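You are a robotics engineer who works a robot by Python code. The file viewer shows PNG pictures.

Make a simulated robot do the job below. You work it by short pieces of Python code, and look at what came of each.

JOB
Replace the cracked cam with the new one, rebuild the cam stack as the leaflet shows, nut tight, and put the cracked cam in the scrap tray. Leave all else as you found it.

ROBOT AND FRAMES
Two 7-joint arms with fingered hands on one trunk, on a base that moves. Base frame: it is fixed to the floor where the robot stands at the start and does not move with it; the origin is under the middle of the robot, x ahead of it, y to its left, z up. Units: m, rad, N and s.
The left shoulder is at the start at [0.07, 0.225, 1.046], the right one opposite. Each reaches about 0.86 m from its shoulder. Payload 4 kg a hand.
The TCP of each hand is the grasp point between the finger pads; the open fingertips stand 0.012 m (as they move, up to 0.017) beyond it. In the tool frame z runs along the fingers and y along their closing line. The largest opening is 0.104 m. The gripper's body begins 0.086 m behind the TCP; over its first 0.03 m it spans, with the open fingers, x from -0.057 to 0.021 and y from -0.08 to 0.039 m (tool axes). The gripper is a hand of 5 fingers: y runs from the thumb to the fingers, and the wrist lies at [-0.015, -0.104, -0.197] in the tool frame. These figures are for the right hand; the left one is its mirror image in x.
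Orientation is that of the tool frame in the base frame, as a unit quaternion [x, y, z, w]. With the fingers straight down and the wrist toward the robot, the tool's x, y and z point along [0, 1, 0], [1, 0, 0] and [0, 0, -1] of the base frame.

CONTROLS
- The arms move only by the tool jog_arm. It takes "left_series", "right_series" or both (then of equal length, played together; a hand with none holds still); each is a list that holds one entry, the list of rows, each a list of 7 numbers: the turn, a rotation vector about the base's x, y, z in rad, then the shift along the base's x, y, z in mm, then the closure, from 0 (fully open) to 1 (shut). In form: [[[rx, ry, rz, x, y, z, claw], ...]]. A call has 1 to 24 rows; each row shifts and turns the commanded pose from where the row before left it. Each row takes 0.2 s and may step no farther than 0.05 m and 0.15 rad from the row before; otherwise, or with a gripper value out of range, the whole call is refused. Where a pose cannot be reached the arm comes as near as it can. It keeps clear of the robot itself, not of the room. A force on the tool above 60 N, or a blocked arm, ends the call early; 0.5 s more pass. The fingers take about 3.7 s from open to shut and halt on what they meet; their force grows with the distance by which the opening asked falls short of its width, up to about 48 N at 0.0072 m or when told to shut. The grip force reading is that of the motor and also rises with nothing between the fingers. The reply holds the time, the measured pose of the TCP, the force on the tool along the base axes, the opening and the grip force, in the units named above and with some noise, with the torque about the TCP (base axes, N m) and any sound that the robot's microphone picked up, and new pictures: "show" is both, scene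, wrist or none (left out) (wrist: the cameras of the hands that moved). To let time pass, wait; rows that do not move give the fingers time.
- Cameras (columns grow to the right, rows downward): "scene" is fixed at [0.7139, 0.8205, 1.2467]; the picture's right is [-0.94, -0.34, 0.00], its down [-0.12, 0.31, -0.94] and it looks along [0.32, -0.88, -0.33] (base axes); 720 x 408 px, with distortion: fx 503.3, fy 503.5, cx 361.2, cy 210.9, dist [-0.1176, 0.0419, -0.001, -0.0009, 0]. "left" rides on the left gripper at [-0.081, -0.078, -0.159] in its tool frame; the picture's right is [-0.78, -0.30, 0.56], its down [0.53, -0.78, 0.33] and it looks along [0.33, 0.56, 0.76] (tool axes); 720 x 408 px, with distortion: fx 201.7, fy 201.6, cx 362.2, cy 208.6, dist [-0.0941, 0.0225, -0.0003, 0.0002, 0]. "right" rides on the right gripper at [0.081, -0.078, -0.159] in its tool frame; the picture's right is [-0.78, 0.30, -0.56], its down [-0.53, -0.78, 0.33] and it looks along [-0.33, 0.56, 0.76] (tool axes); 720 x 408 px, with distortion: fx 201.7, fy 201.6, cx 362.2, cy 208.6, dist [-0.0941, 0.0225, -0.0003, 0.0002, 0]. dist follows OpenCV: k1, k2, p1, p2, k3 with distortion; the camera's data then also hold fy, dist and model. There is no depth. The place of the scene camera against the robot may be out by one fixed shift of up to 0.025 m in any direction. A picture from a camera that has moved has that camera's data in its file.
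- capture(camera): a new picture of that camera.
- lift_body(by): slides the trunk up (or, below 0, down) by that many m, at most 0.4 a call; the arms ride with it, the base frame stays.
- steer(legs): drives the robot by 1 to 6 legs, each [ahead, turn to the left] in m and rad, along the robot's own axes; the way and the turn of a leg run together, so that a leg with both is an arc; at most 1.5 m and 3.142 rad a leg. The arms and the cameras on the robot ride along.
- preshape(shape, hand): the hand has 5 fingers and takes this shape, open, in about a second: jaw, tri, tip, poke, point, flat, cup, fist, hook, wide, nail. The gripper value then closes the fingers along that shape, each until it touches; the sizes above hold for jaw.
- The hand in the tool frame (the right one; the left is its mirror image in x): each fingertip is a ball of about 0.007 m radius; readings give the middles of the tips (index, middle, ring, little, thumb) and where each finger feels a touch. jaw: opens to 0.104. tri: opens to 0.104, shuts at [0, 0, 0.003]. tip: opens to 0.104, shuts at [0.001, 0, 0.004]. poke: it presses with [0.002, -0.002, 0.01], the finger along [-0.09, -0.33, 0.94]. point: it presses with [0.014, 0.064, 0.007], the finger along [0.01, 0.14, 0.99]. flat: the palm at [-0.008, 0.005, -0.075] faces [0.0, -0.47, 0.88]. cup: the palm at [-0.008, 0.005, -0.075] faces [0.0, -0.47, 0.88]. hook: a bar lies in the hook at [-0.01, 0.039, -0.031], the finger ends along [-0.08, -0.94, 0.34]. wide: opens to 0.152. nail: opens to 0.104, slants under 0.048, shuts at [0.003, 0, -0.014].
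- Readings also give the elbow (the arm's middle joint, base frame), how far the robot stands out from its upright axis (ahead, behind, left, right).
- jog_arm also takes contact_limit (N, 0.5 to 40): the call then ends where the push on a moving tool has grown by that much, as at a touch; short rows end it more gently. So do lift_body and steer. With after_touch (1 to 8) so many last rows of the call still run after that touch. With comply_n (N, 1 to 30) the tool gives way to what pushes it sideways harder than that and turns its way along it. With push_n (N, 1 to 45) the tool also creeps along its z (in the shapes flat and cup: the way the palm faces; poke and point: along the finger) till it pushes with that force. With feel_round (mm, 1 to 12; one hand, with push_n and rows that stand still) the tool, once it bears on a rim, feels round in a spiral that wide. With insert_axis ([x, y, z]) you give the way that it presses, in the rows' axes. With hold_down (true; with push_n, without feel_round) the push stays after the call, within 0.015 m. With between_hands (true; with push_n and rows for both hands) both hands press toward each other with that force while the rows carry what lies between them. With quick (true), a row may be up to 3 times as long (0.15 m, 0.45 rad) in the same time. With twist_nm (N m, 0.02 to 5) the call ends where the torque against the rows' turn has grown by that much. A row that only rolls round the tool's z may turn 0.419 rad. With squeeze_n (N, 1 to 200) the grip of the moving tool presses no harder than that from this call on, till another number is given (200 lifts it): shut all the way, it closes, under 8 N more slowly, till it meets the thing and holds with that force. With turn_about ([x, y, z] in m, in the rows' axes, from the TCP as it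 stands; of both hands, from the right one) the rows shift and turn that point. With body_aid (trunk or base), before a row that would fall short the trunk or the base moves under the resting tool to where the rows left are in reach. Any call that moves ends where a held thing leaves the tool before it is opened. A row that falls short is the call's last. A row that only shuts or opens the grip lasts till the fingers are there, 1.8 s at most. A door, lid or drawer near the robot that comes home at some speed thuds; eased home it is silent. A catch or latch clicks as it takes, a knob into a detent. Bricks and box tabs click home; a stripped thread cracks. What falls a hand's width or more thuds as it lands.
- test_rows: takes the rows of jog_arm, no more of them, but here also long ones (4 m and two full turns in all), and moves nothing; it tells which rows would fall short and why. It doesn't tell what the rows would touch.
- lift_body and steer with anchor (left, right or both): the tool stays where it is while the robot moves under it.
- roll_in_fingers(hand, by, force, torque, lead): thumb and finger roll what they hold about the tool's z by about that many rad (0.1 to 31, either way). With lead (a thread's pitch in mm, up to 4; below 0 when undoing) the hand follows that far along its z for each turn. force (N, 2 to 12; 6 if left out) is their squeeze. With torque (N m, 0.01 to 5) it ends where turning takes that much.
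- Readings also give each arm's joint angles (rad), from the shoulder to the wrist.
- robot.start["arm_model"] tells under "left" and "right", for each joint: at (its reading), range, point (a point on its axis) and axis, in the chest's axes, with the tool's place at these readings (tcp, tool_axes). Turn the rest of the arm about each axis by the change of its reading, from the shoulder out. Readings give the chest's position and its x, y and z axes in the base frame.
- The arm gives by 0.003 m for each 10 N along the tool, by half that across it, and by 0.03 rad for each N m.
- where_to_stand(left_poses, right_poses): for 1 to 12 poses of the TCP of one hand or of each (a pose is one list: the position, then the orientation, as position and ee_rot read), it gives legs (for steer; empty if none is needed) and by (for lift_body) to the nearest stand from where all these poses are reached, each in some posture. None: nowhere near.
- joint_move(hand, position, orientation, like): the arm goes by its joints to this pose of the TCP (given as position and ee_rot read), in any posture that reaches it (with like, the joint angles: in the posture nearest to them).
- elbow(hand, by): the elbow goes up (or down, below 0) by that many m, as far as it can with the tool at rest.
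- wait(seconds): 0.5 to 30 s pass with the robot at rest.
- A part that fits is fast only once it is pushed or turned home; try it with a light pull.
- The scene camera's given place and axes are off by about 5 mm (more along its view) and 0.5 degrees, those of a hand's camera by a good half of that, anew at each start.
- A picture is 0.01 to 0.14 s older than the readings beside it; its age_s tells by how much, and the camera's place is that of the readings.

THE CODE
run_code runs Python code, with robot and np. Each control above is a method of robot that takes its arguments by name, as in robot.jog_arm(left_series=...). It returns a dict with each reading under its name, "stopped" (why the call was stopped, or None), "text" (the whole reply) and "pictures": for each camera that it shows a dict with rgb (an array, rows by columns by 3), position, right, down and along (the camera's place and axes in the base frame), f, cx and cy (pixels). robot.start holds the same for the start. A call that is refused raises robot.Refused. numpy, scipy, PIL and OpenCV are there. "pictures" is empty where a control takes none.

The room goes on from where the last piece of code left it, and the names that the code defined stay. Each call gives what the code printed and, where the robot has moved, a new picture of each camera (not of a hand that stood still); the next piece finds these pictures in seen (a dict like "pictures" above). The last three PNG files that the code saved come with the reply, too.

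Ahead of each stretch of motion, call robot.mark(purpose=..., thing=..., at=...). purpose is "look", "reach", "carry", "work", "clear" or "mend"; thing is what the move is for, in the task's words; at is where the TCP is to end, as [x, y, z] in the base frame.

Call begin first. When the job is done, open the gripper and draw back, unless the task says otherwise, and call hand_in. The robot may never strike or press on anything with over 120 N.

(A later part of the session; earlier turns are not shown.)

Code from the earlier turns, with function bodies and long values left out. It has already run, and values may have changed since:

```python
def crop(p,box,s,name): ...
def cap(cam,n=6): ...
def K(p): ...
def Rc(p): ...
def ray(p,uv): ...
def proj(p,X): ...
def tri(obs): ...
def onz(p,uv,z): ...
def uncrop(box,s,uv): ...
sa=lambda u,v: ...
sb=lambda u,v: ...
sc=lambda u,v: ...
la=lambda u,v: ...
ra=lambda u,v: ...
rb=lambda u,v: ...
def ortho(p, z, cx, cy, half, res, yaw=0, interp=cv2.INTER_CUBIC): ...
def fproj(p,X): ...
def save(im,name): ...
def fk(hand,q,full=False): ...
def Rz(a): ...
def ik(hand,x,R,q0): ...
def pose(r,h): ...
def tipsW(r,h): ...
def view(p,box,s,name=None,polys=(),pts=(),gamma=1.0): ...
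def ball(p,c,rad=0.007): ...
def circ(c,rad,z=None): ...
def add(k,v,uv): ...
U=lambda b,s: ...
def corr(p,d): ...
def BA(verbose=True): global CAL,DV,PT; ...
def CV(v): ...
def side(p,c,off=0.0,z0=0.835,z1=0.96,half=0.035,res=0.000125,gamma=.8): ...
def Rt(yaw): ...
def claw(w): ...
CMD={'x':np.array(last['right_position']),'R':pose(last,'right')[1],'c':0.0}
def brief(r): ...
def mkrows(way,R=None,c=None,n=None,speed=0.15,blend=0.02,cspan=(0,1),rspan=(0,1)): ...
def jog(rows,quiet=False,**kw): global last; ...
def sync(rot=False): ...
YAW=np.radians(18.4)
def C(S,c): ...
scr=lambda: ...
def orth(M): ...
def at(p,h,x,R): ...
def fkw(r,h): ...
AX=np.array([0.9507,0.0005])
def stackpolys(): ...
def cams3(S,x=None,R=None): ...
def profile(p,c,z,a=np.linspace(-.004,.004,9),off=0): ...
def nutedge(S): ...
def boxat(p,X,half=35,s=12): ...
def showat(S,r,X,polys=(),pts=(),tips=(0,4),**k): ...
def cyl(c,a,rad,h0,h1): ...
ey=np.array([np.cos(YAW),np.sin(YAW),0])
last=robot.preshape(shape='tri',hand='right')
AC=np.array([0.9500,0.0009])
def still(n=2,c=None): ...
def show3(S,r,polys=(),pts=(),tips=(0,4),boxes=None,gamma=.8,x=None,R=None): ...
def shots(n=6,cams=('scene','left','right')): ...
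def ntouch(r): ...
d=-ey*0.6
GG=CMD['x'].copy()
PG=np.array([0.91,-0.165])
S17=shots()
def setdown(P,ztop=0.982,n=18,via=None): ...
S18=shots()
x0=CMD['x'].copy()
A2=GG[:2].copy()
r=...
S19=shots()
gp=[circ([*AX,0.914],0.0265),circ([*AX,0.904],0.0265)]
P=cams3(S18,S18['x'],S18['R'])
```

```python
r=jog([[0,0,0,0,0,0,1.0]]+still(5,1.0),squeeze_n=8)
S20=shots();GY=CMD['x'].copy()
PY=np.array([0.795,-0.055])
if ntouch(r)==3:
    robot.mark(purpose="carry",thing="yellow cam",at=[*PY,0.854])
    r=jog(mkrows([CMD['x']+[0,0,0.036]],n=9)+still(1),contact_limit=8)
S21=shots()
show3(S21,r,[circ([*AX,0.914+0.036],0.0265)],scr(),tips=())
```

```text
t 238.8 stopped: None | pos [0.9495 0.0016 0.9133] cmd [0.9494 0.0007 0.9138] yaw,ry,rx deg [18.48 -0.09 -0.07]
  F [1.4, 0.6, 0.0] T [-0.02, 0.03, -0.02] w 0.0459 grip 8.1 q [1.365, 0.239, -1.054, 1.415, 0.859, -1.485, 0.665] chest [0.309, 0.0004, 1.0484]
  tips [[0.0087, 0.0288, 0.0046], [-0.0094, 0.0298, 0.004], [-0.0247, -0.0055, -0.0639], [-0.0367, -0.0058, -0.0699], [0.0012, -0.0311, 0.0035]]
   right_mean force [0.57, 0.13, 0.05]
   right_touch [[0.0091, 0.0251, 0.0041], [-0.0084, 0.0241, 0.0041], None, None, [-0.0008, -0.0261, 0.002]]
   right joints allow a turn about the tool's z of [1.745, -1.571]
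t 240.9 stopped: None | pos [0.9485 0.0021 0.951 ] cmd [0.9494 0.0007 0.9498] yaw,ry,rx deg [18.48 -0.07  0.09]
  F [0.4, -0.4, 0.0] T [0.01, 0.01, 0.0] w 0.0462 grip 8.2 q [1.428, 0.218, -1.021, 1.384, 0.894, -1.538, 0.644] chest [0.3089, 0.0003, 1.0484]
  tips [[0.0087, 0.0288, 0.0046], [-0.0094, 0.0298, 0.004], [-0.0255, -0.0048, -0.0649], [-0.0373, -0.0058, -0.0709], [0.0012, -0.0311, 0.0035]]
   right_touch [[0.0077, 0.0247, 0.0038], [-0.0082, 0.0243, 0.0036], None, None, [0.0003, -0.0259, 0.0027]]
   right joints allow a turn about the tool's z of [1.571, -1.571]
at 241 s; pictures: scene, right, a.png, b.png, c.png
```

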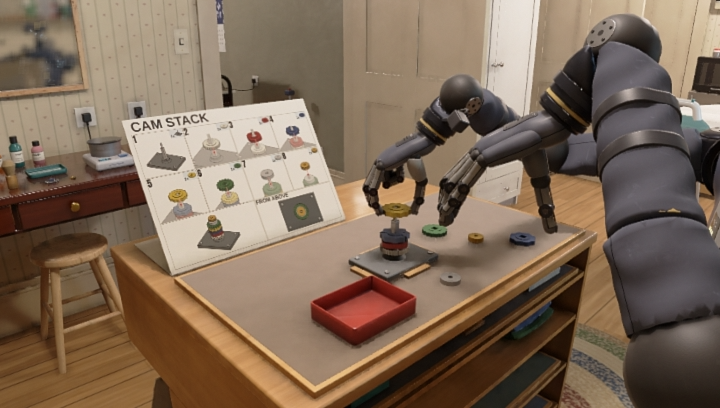

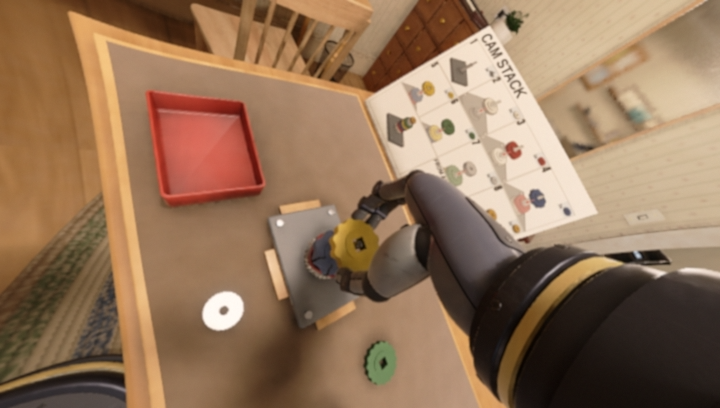

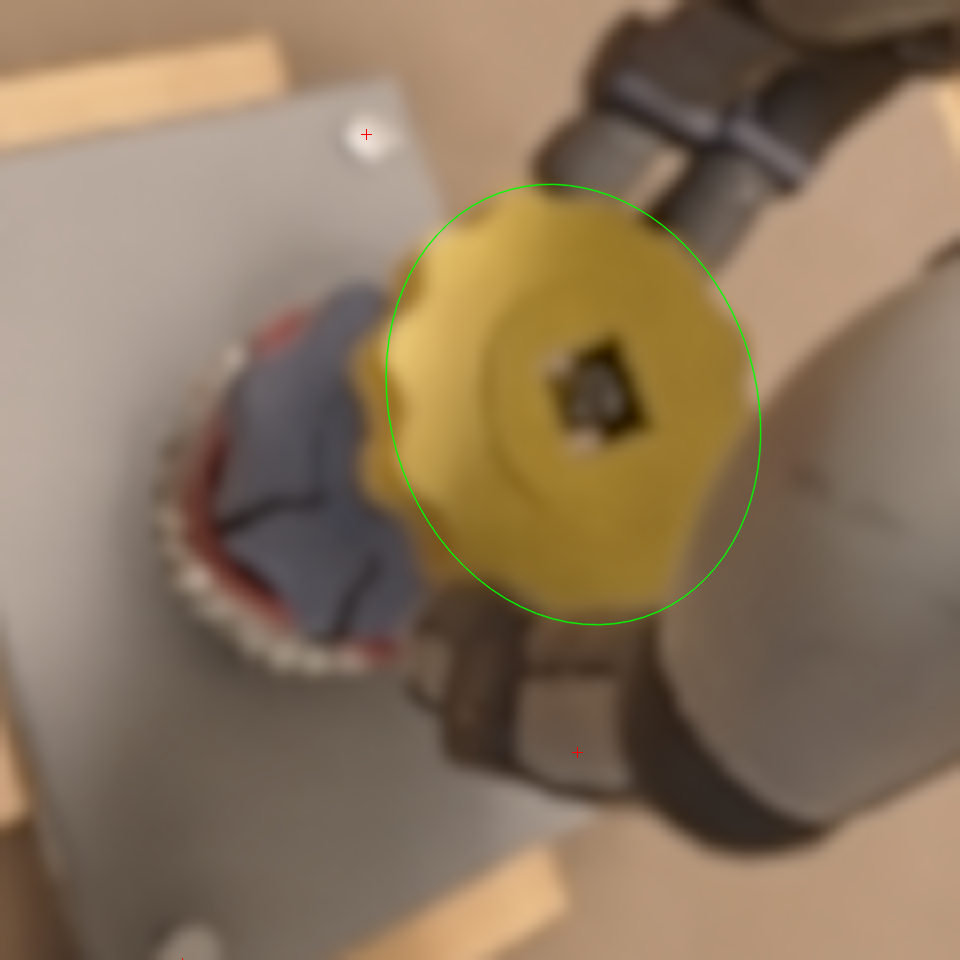

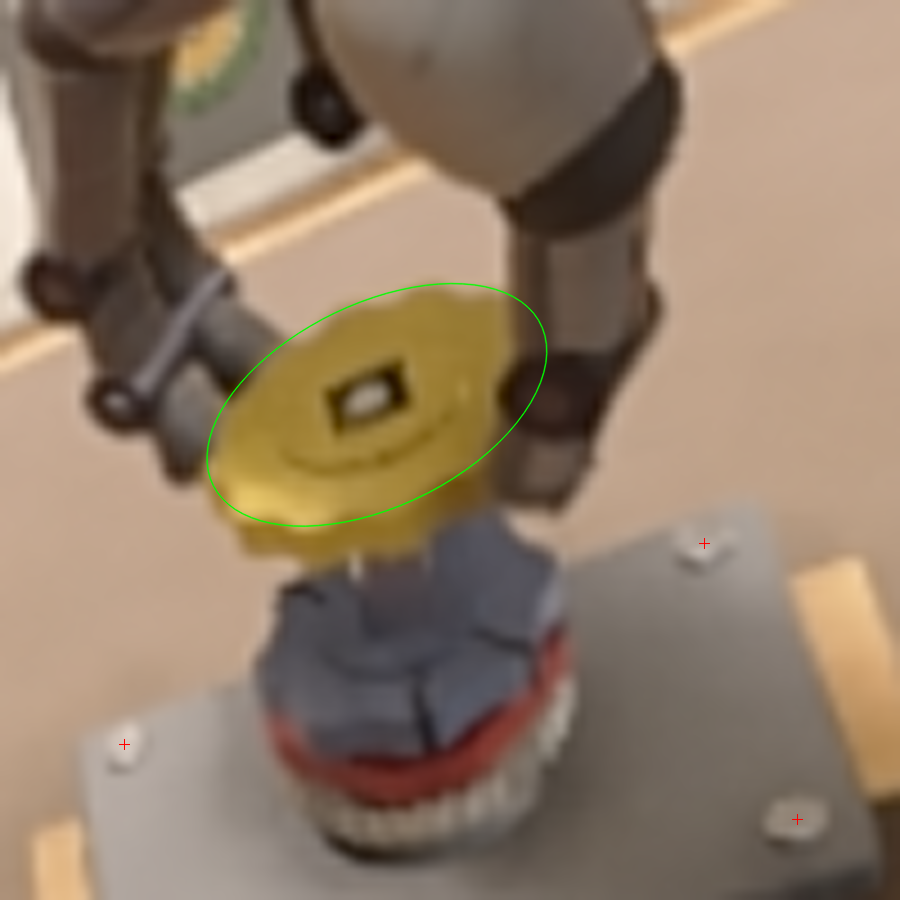

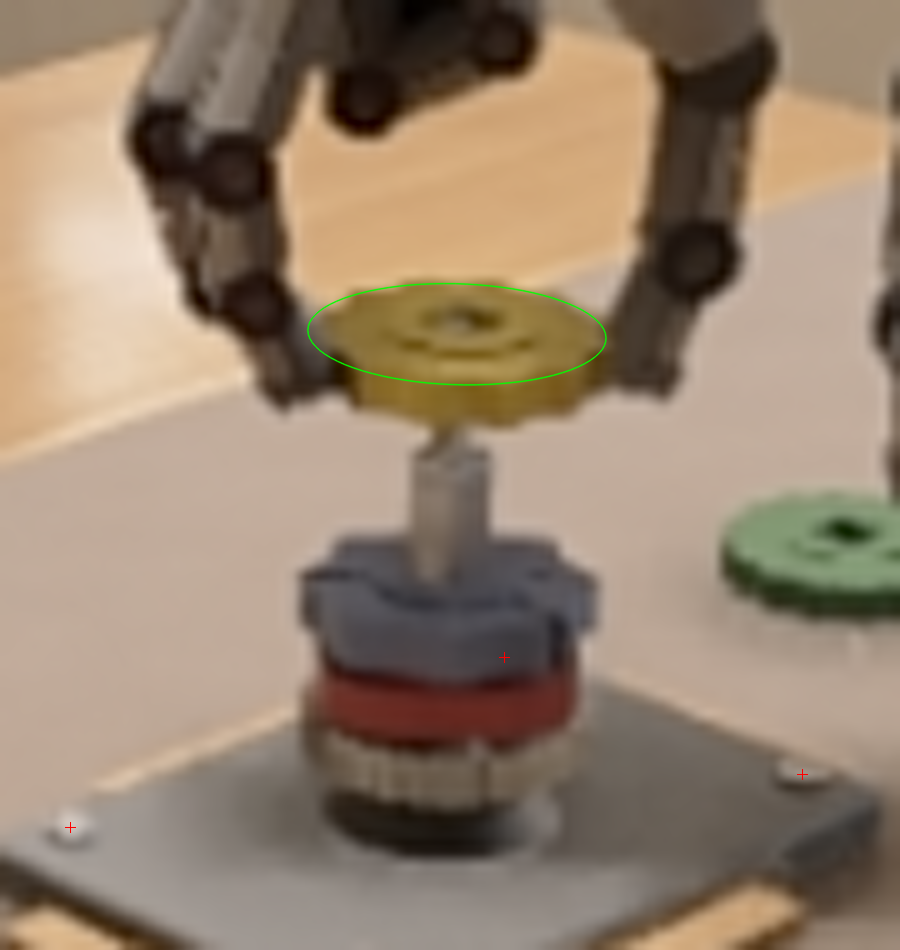

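```python
r=setdown(PY)
S22=shots()
showat(S22,r,[*PY,0.86],tips=())
```

```text
t 244.9 stopped: None | pos [ 0.7937 -0.0541  0.8605] cmd [ 0.795 -0.055  0.86 ] yaw,ry,rx deg [18.71 -0.07  0.09]
  F [-0.4, -0.8, -0.3] T [0.02, 0.01, -0.01] w 0.0446 grip 7.6 q [1.196, 0.571, -1.122, 2.135, 0.84, -1.618, 1.018] chest [0.3089, 0.0002, 1.0481]
  tips [[0.0087, 0.0288, 0.0046], [-0.0094, 0.0298, 0.004], [-0.0257, -0.0035, -0.064], [-0.0373, -0.0058, -0.0709], [0.0004, -0.032, 0.0031]]
   right_touch [[0.008, 0.0238, 0.0044], [-0.008, 0.0246, 0.0048], None, None, [-0.0004, -0.0256, 0.0031]]
   right joints allow a turn about the tool's z of [2.443, -3.84]
t 246.9 stopped: stopped in row 7 (right hand): the force on the tool changed by as much as was asked; the commanded pose now lies on the row's line, as far along as the tool got | pos [ 0.7944 -0.0546  0.8555] cmd [ 0.795  -0.055   0.8509] yaw,ry,rx deg [18.48 -0.13  0.19]
  F [-0.4, 0.7, 1.6] T [0.06, 0.02, 0.0] w 0.0448 grip 7.9 q [1.183, 0.574, -1.129, 2.135, 0.826, -1.606, 1.016] chest [0.3087, 0.0003, 1.0481]
  tips [[0.0087, 0.0288, 0.0046], [-0.0094, 0.0298, 0.004], [-0.0257, -0.0035, -0.064], [-0.0373, -0.0058, -0.0709], [0.0009, -0.0324, 0.0031]]
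   right_touch [[0.0091, 0.0263, 0.0059], [-0.0085, 0.0236, 0.0036], None, None, [0.0, -0.0265, 0.003]]
   right joints allow a turn about the tool's z of [1.92, -3.84]
   stopped in row 7 (right hand) the force on the tool changed by as much as was asked; the commanded pose now lies on the row's line, as far along as the tool got
at 247 s; pictures: scene, right, a.png, b.png, c.png
```

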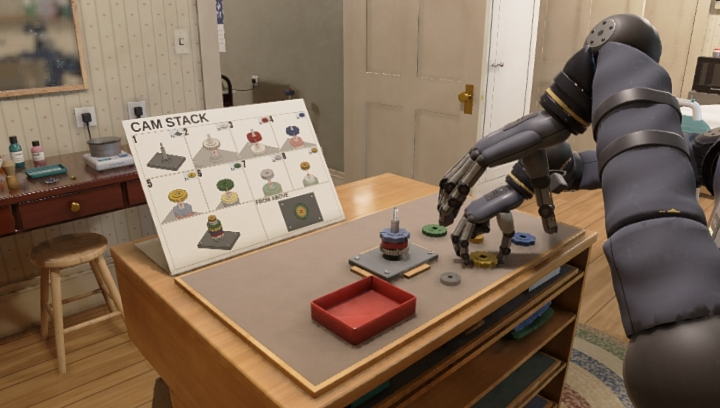

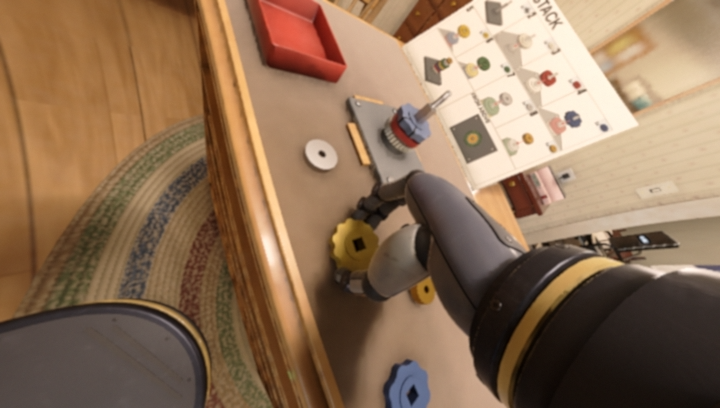

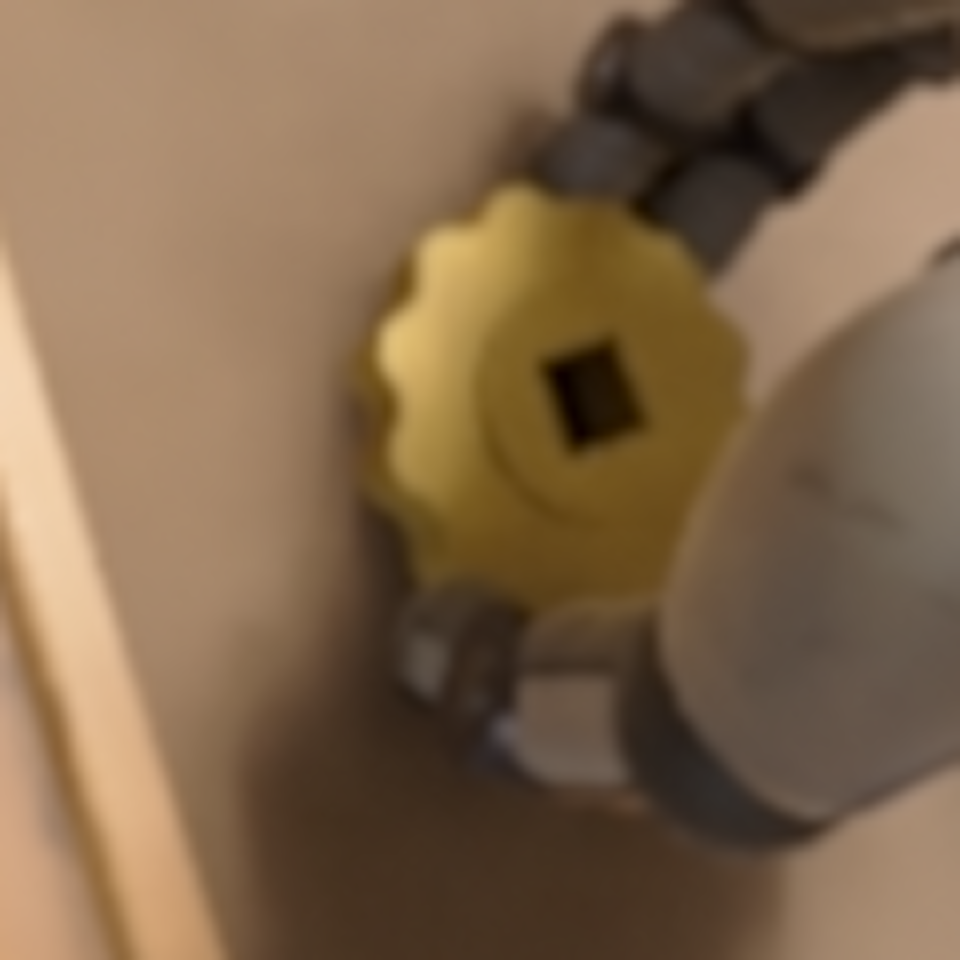

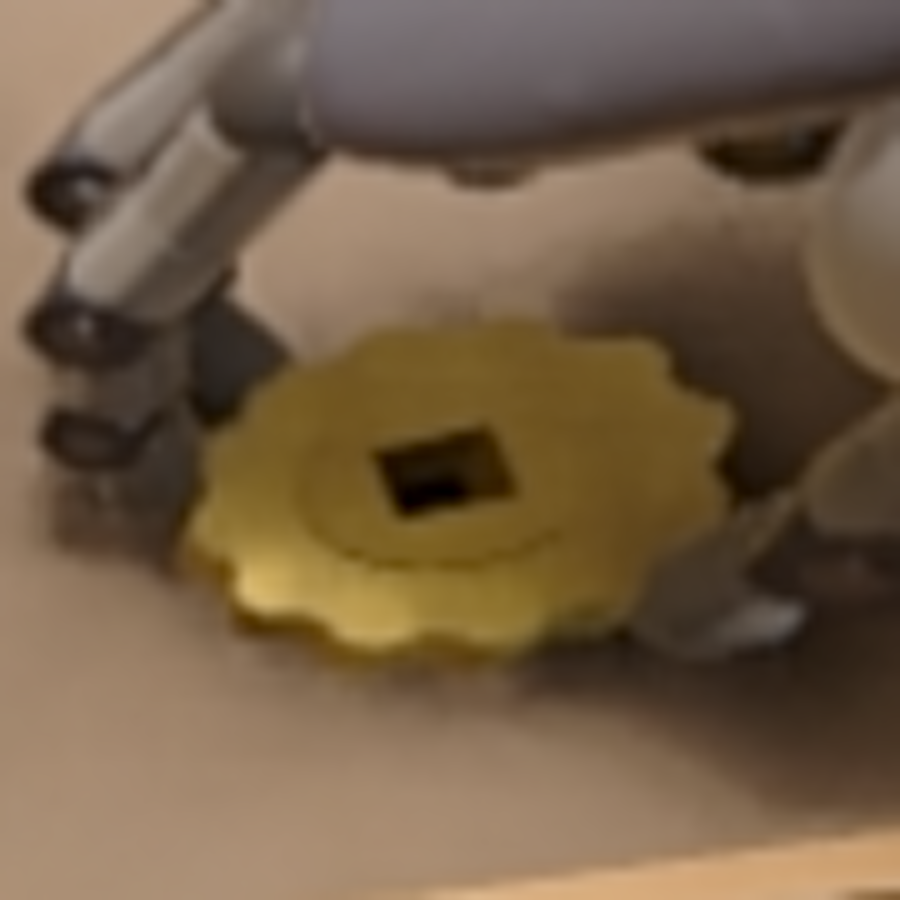

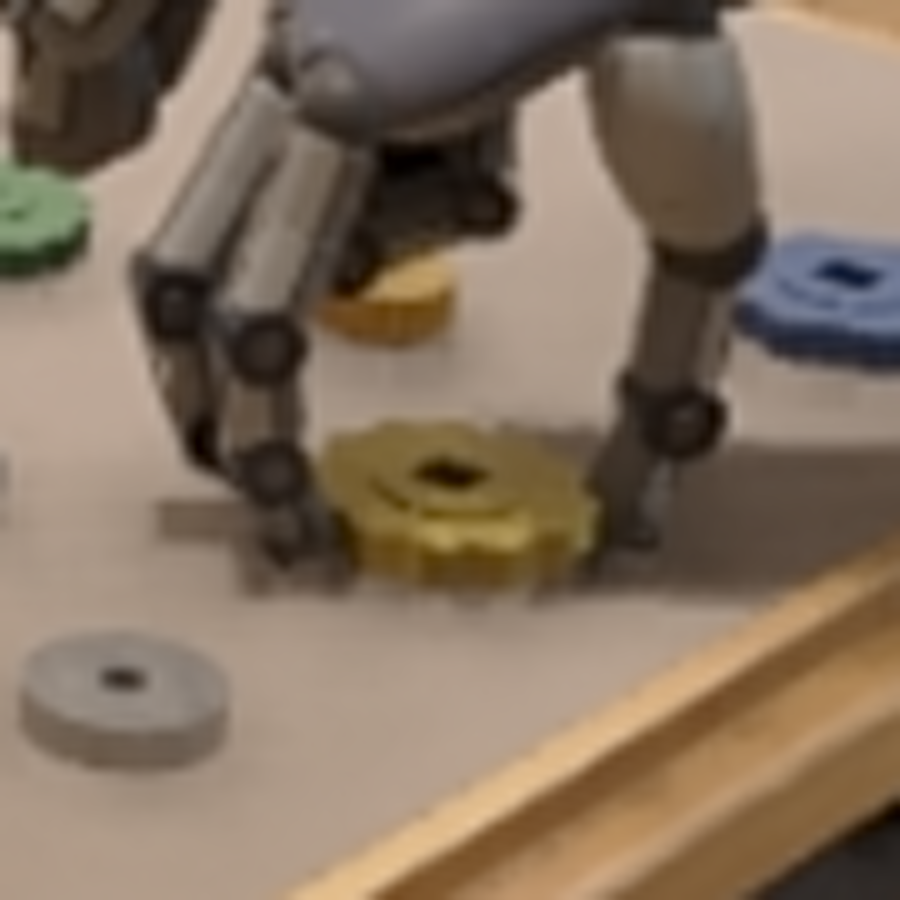

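```python
CMD['x'][2]=0.8538;PYC=CMD['x'].copy()
robot.mark(purpose="clear",thing="yellow cam",at=[*PY,0.90])
r=jog(still(1,claw(0.065)));Sy=shots(4)
robot.mark(purpose="reach",thing="cracked cam",at=[*AC,0.902])
x0=CMD['x'].copy()
r=jog(mkrows([x0+[0,0,0.07],[0.85,-0.035,0.985],[*A2,0.985],[*A2,0.9018]],None,claw(0.066),n=17,blend=0.03,cspan=(0.0,0.1))+still(1,claw(0.066)))
S23=shots()
gp=[circ([*AX,0.902],0.0265)]
show3(S23,r,gp,scr(),tips=(0,1,4))
save(np.hstack([ortho(cams3(S22)['left'],0.902,*AX,0.045,0.00015,YAW),ortho(cams3(S23)['right'],0.902,*AX,0.045,0.00015,YAW)*1.4]),'b.png')
```

```text
t 248.4 stopped: None | pos [ 0.7945 -0.0546  0.8553] cmd [ 0.795  -0.055   0.8538] yaw,ry,rx deg [18.48 -0.16  0.03]
  F [0.9, 0.3, -0.3] T [0.02, -0.01, 0.0] w 0.0654 grip 0.0 q [1.183, 0.574, -1.129, 2.135, 0.826, -1.607, 1.016] chest [0.3088, 0.0003, 1.0481]
  tips [[0.0096, 0.0402, 0.0033], [-0.0081, 0.0402, 0.0042], [-0.0244, -0.0082, -0.0569], [-0.037, -0.0086, -0.0621], [0.0, -0.0406, 0.0028]]
   right_mean force [-0.13, -0.02, 0.61]
   right joints allow a turn about the tool's z of [1.92, -3.84]
t 252.4 stopped: None | pos [0.9484 0.0024 0.9021] cmd [0.9494 0.0007 0.9018] yaw,ry,rx deg [18.48 -0.16  0.03]
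  F [-0.6, 0.0, -0.7] T [0.03, -0.01, -0.04] w 0.0655 grip 0.0 q [1.368, 0.258, -1.107, 1.426, 0.876, -1.445, 0.693] chest [0.3089, 0.0005, 1.0489]
  tips [[0.0096, 0.0402, 0.0033], [-0.0077, 0.0388, 0.0041], [-0.0243, -0.008, -0.0561], [-0.037, -0.0086, -0.0621], [0.0, -0.0406, 0.0028]]
   right joints allow a turn about the tool's z of [1.745, -1.571]
at 252 s; pictures: scene, right, a.png, c.png, b.png
```

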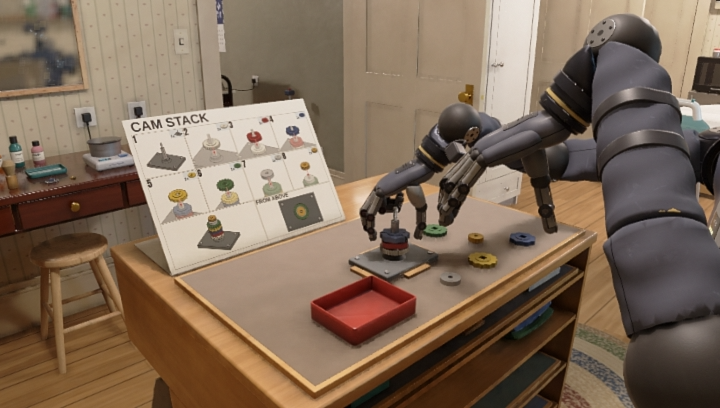

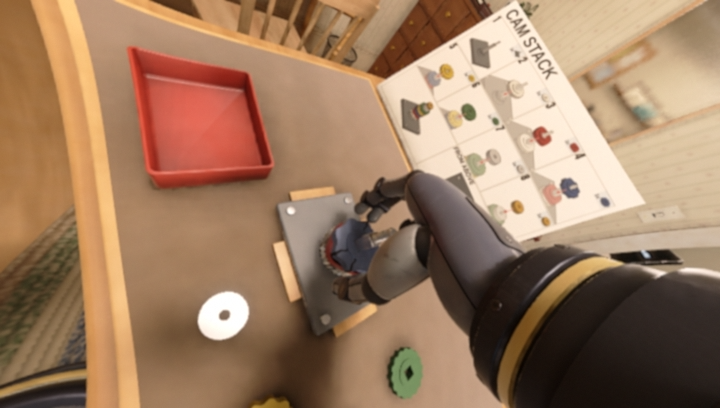

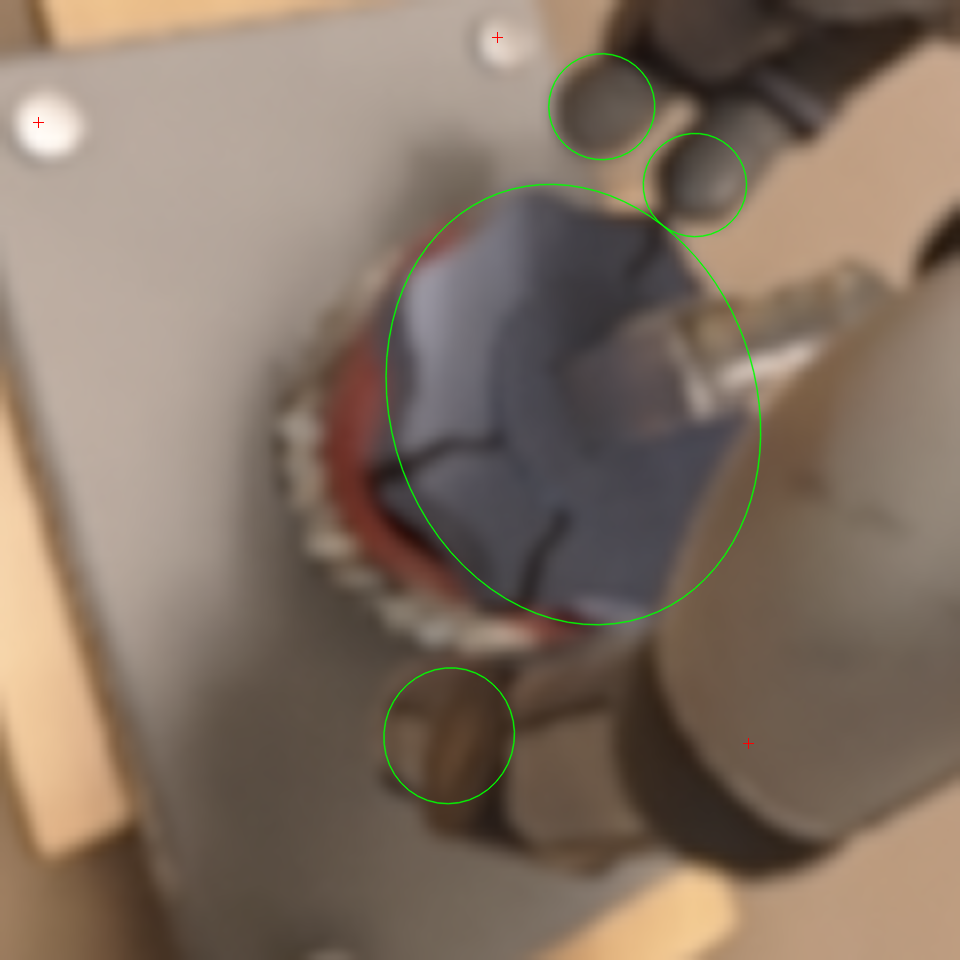

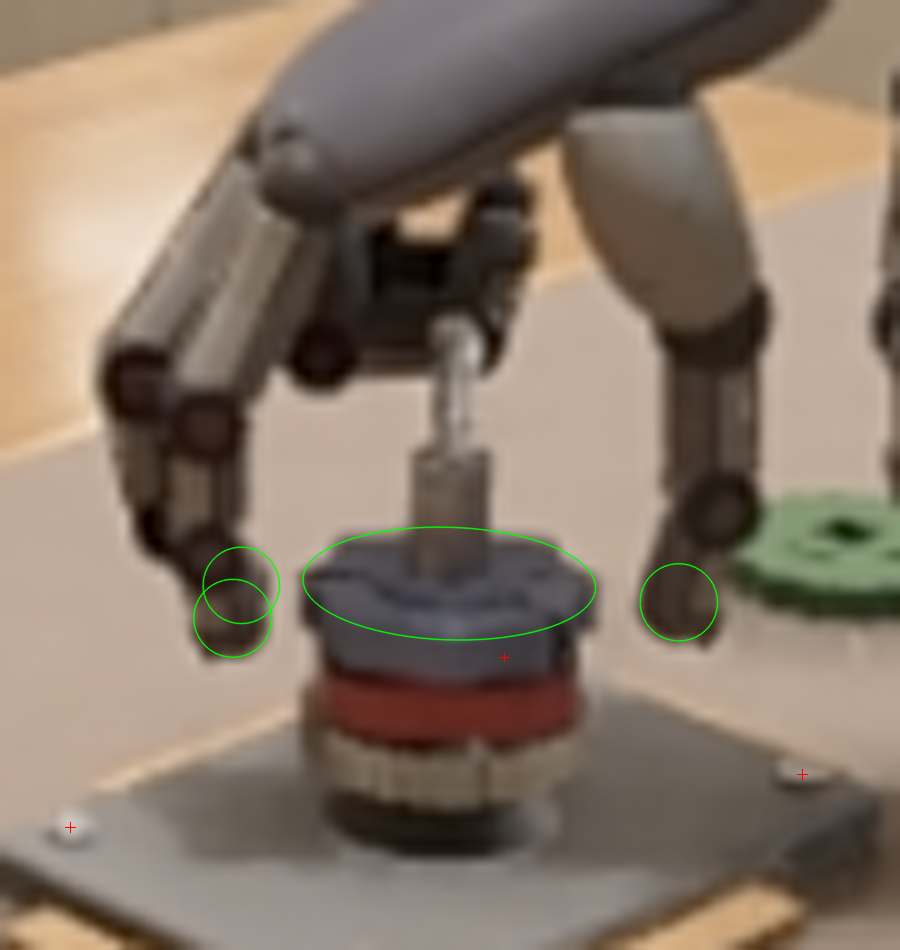

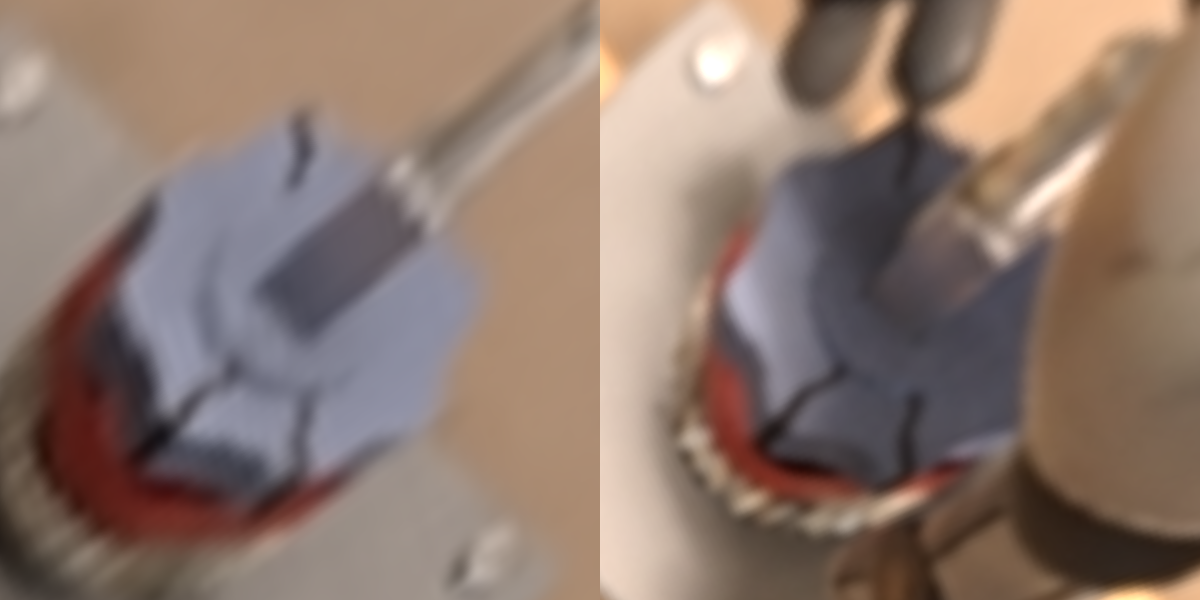

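```python
r=jog([[0,0,0,0,0,0,1.0]]+still(5,1.0),squeeze_n=8)
S24=shots();GB=CMD['x'].copy()
TR=np.mean([PT[k] for k in PT if k.startswith('tray')],0);print(TR)
if ntouch(r)==3:
    robot.mark(purpose="carry",thing="cracked cam",at=[float(TR[0]),float(TR[1]),0.857])
    r=jog(mkrows([CMD['x']+[0,0,0.048]],n=11)+still(1),contact_limit=8)
S25=shots()
show3(S25,r,[circ([*AX,0.902+0.048],0.0265)],scr(),tips=())
```

```text
t 254.7 stopped: None | pos [0.9486 0.0024 0.9021] cmd [0.9494 0.0007 0.9018] yaw,ry,rx deg [18.48 -0.16  0.03]
  F [1.8, 0.8, 0.2] T [-0.01, 0.01, 0.0] w 0.0456 grip 7.7 q [1.368, 0.258, -1.105, 1.424, 0.876, -1.445, 0.691] chest [0.309, 0.0004, 1.0489]
  tips [[0.0096, 0.0294, 0.0045], [-0.0086, 0.03, 0.0048], [-0.025, -0.0063, -0.0642], [-0.0373, -0.0062, -0.0691], [0.0, -0.0325, 0.0026]]
   right_mean force [0.5, 0.42, -0.03]
   right_touch [[0.0078, 0.0236, 0.0041], [-0.007, 0.0248, 0.0037], None, None, [-0.0007, -0.0252, 0.003]]
   right joints allow a turn about the tool's z of [1.745, -1.571]
[0.9401 0.1933 0.8705]
t 257.4 stopped: None | pos [0.9486 0.001  0.9495] cmd [0.9494 0.0007 0.9498] yaw,ry,rx deg [18.48 -0.16  0.03]
  F [-0.6, -0.3, -0.6] T [-0.02, 0.0, 0.02] w 0.0451 grip 7.9 q [1.449, 0.23, -1.061, 1.386, 0.923, -1.515, 0.663] chest [0.3089, 0.0004, 1.0489]
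  tips [[0.0096, 0.0294, 0.0045], [-0.0086, 0.03, 0.0048], [-0.0245, -0.005, -0.0652], [-0.0371, -0.0046, -0.0704], [0.0, -0.0325, 0.0026]]
   right_touch [[0.0081, 0.0246, 0.0032], [-0.0079, 0.0247, 0.0037], None, None, [-0.0009, -0.0261, 0.0031]]
   right joints allow a turn about the tool's z of [1.571, -1.571]
at 257 s; pictures: scene, right, a.png, b.png, c.png
```

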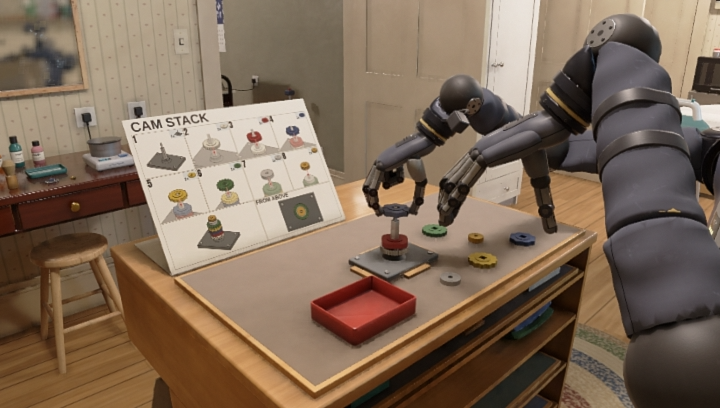

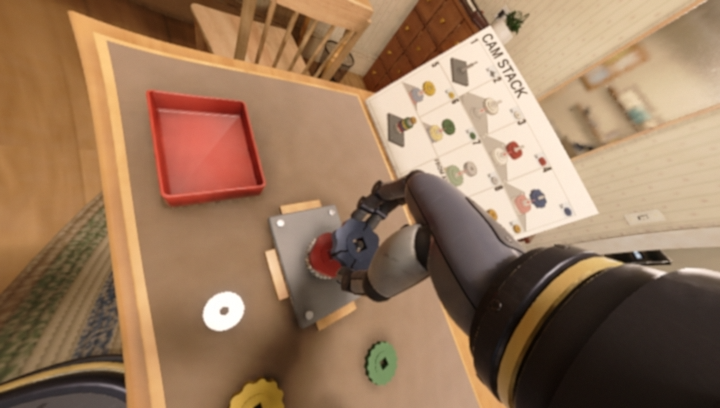

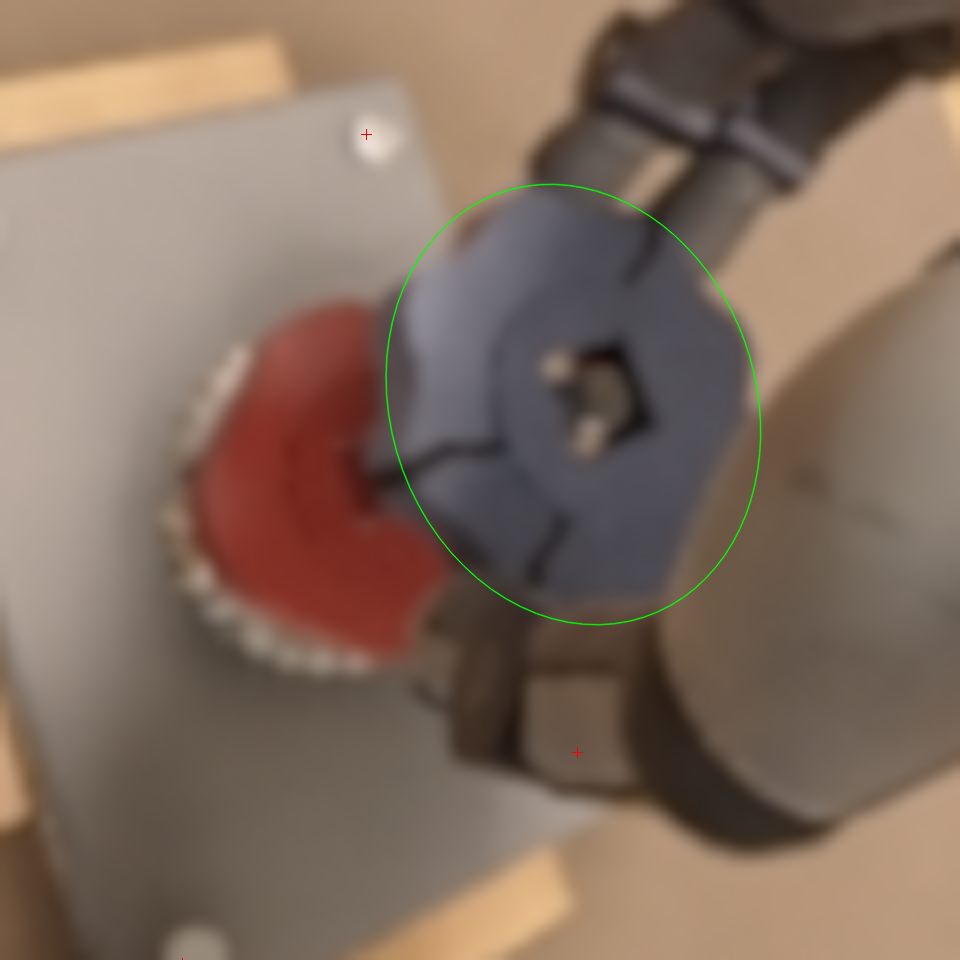

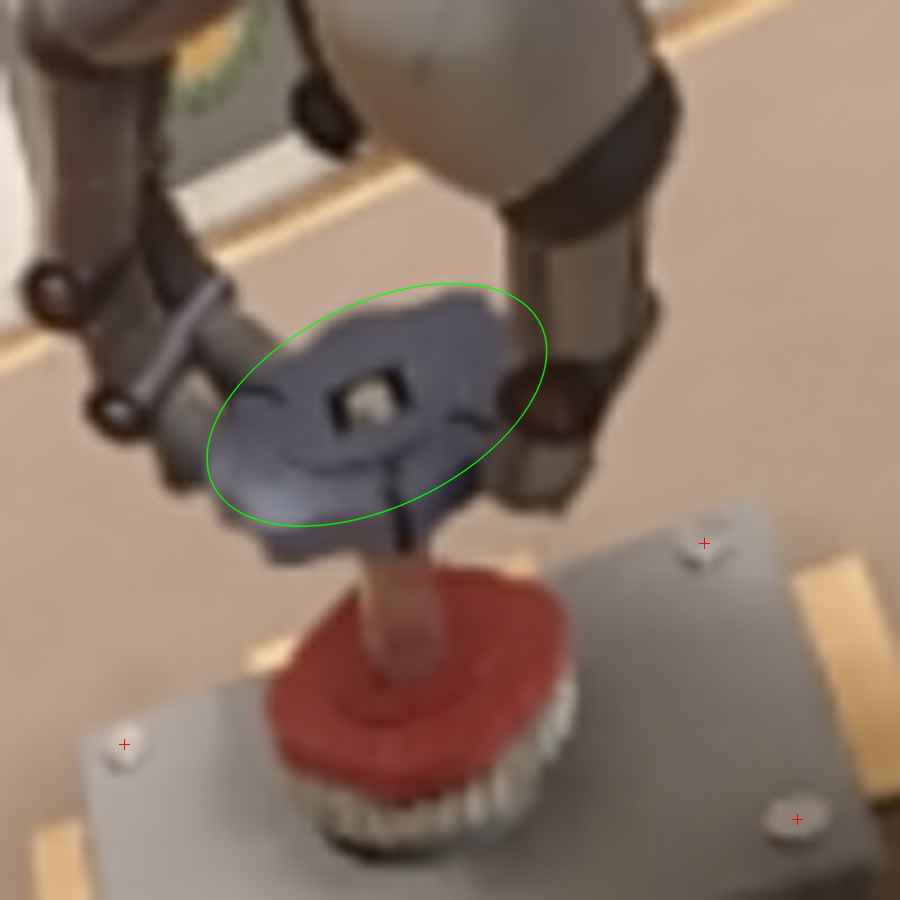

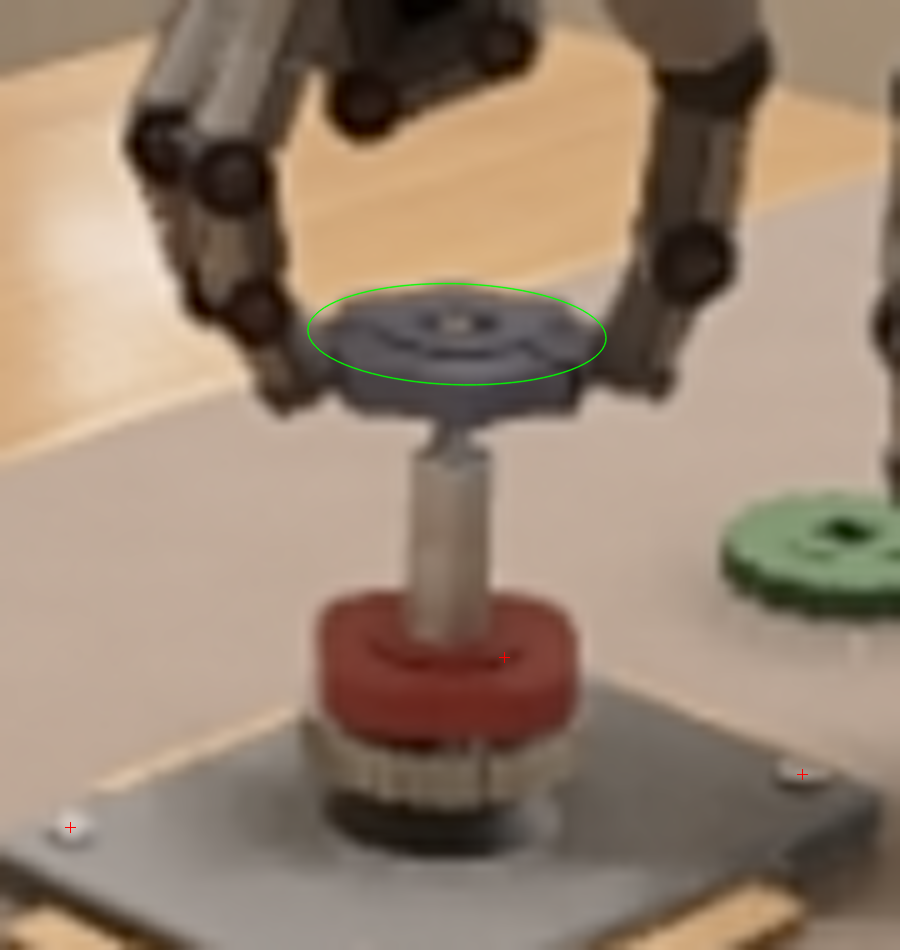

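```python
PTR=np.array([0.937,0.187]);x0=CMD['x'].copy()
rowsT=mkrows([[x0[0],x0[1],0.98],[0.945,0.09,0.965],[*PTR,0.925],[*PTR,0.863]],Rt(np.radians(63)),n=22,blend=0.016,rspan=(0.1,0.65))
print(robot.test_rows(right_series=[rowsT])['text'])
```

```text
every row is in reach
right fingertips at the last pose, as now bent (base frame): [[0.941, 0.218, 0.859], [0.958, 0.211, 0.859], [0.956, 0.172, 0.928], [0.967, 0.167, 0.933], [0.922, 0.16, 0.86]]
at 257 s; pictures: scene
```

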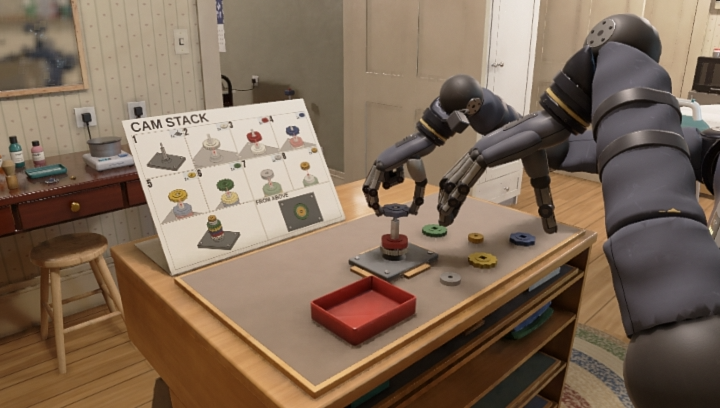

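```python
robot.mark(purpose="carry",thing="cracked cam",at=[*PTR,0.857])
r=jog(rowsT)
if not r['stopped']:
    r=jog([[0,0,0,0,0,-1.3,1.0]]*8,contact_limit=2.0);CMD['x'][:2]=PTR
S26=shots()
showat(S26,r,[*PTR,0.86],tips=())
```

```text
t 262.2 stopped: None | pos [0.9365 0.1884 0.8626] cmd [0.937 0.187 0.863] yaw,ry,rx deg [62.82 -0.08  0.33]
  F [-0.2, 0.1, -0.1] T [0.0, 0.04, 0.0] w 0.044 grip 8.2 q [1.539, -0.178, -1.438, 0.756, 1.569, -1.004, -0.202] chest [0.3089, 0.0004, 1.0488]
  tips [[0.0096, 0.0294, 0.0045], [-0.0084, 0.0309, 0.0036], [-0.0245, -0.005, -0.0652], [-0.0371, -0.0046, -0.0704], [-0.0014, -0.0317, 0.0033]]
   right_touch [[0.0072, 0.0237, 0.0043], [-0.007, 0.0248, 0.0038], None, None, [-0.0019, -0.0258, 0.003]]
   right joints allow a turn about the tool's z of [1.047, -0.349]
t 264.0 stopped: stopped in row 7 (right hand): the force on the tool changed by as much as was asked; the commanded pose now lies on the row's line, as far along as the tool got | pos [0.9356 0.1894 0.8582] cmd [0.937  0.187  0.8526] yaw,ry,rx deg [62.82 -0.08  0.33]
  F [0.6, -0.4, 1.1] T [0.0, 0.05, 0.02] w 0.0445 grip 7.7 q [1.529, -0.176, -1.438, 0.759, 1.562, -0.997, -0.201] chest [0.3087, 0.0004, 1.0488]
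  tips [[0.0096, 0.0294, 0.0045], [-0.0094, 0.0302, 0.0041], [-0.0245, -0.005, -0.0652], [-0.0371, -0.0046, -0.0704], [0.0, -0.0308, 0.0025]]
   right_touch [[0.0082, 0.0249, 0.0061], [-0.0078, 0.0249, 0.0043], None, None, [-0.0003, -0.0254, 0.0032]]
   right joints allow a turn about the tool's z of [1.047, -0.349]
   stopped in row 7 (right hand) the force on the tool changed by as much as was asked; the commanded pose now lies on the row's line, as far along as the tool got
at 264 s; pictures: scene, right, a.png, b.png, c.png
```

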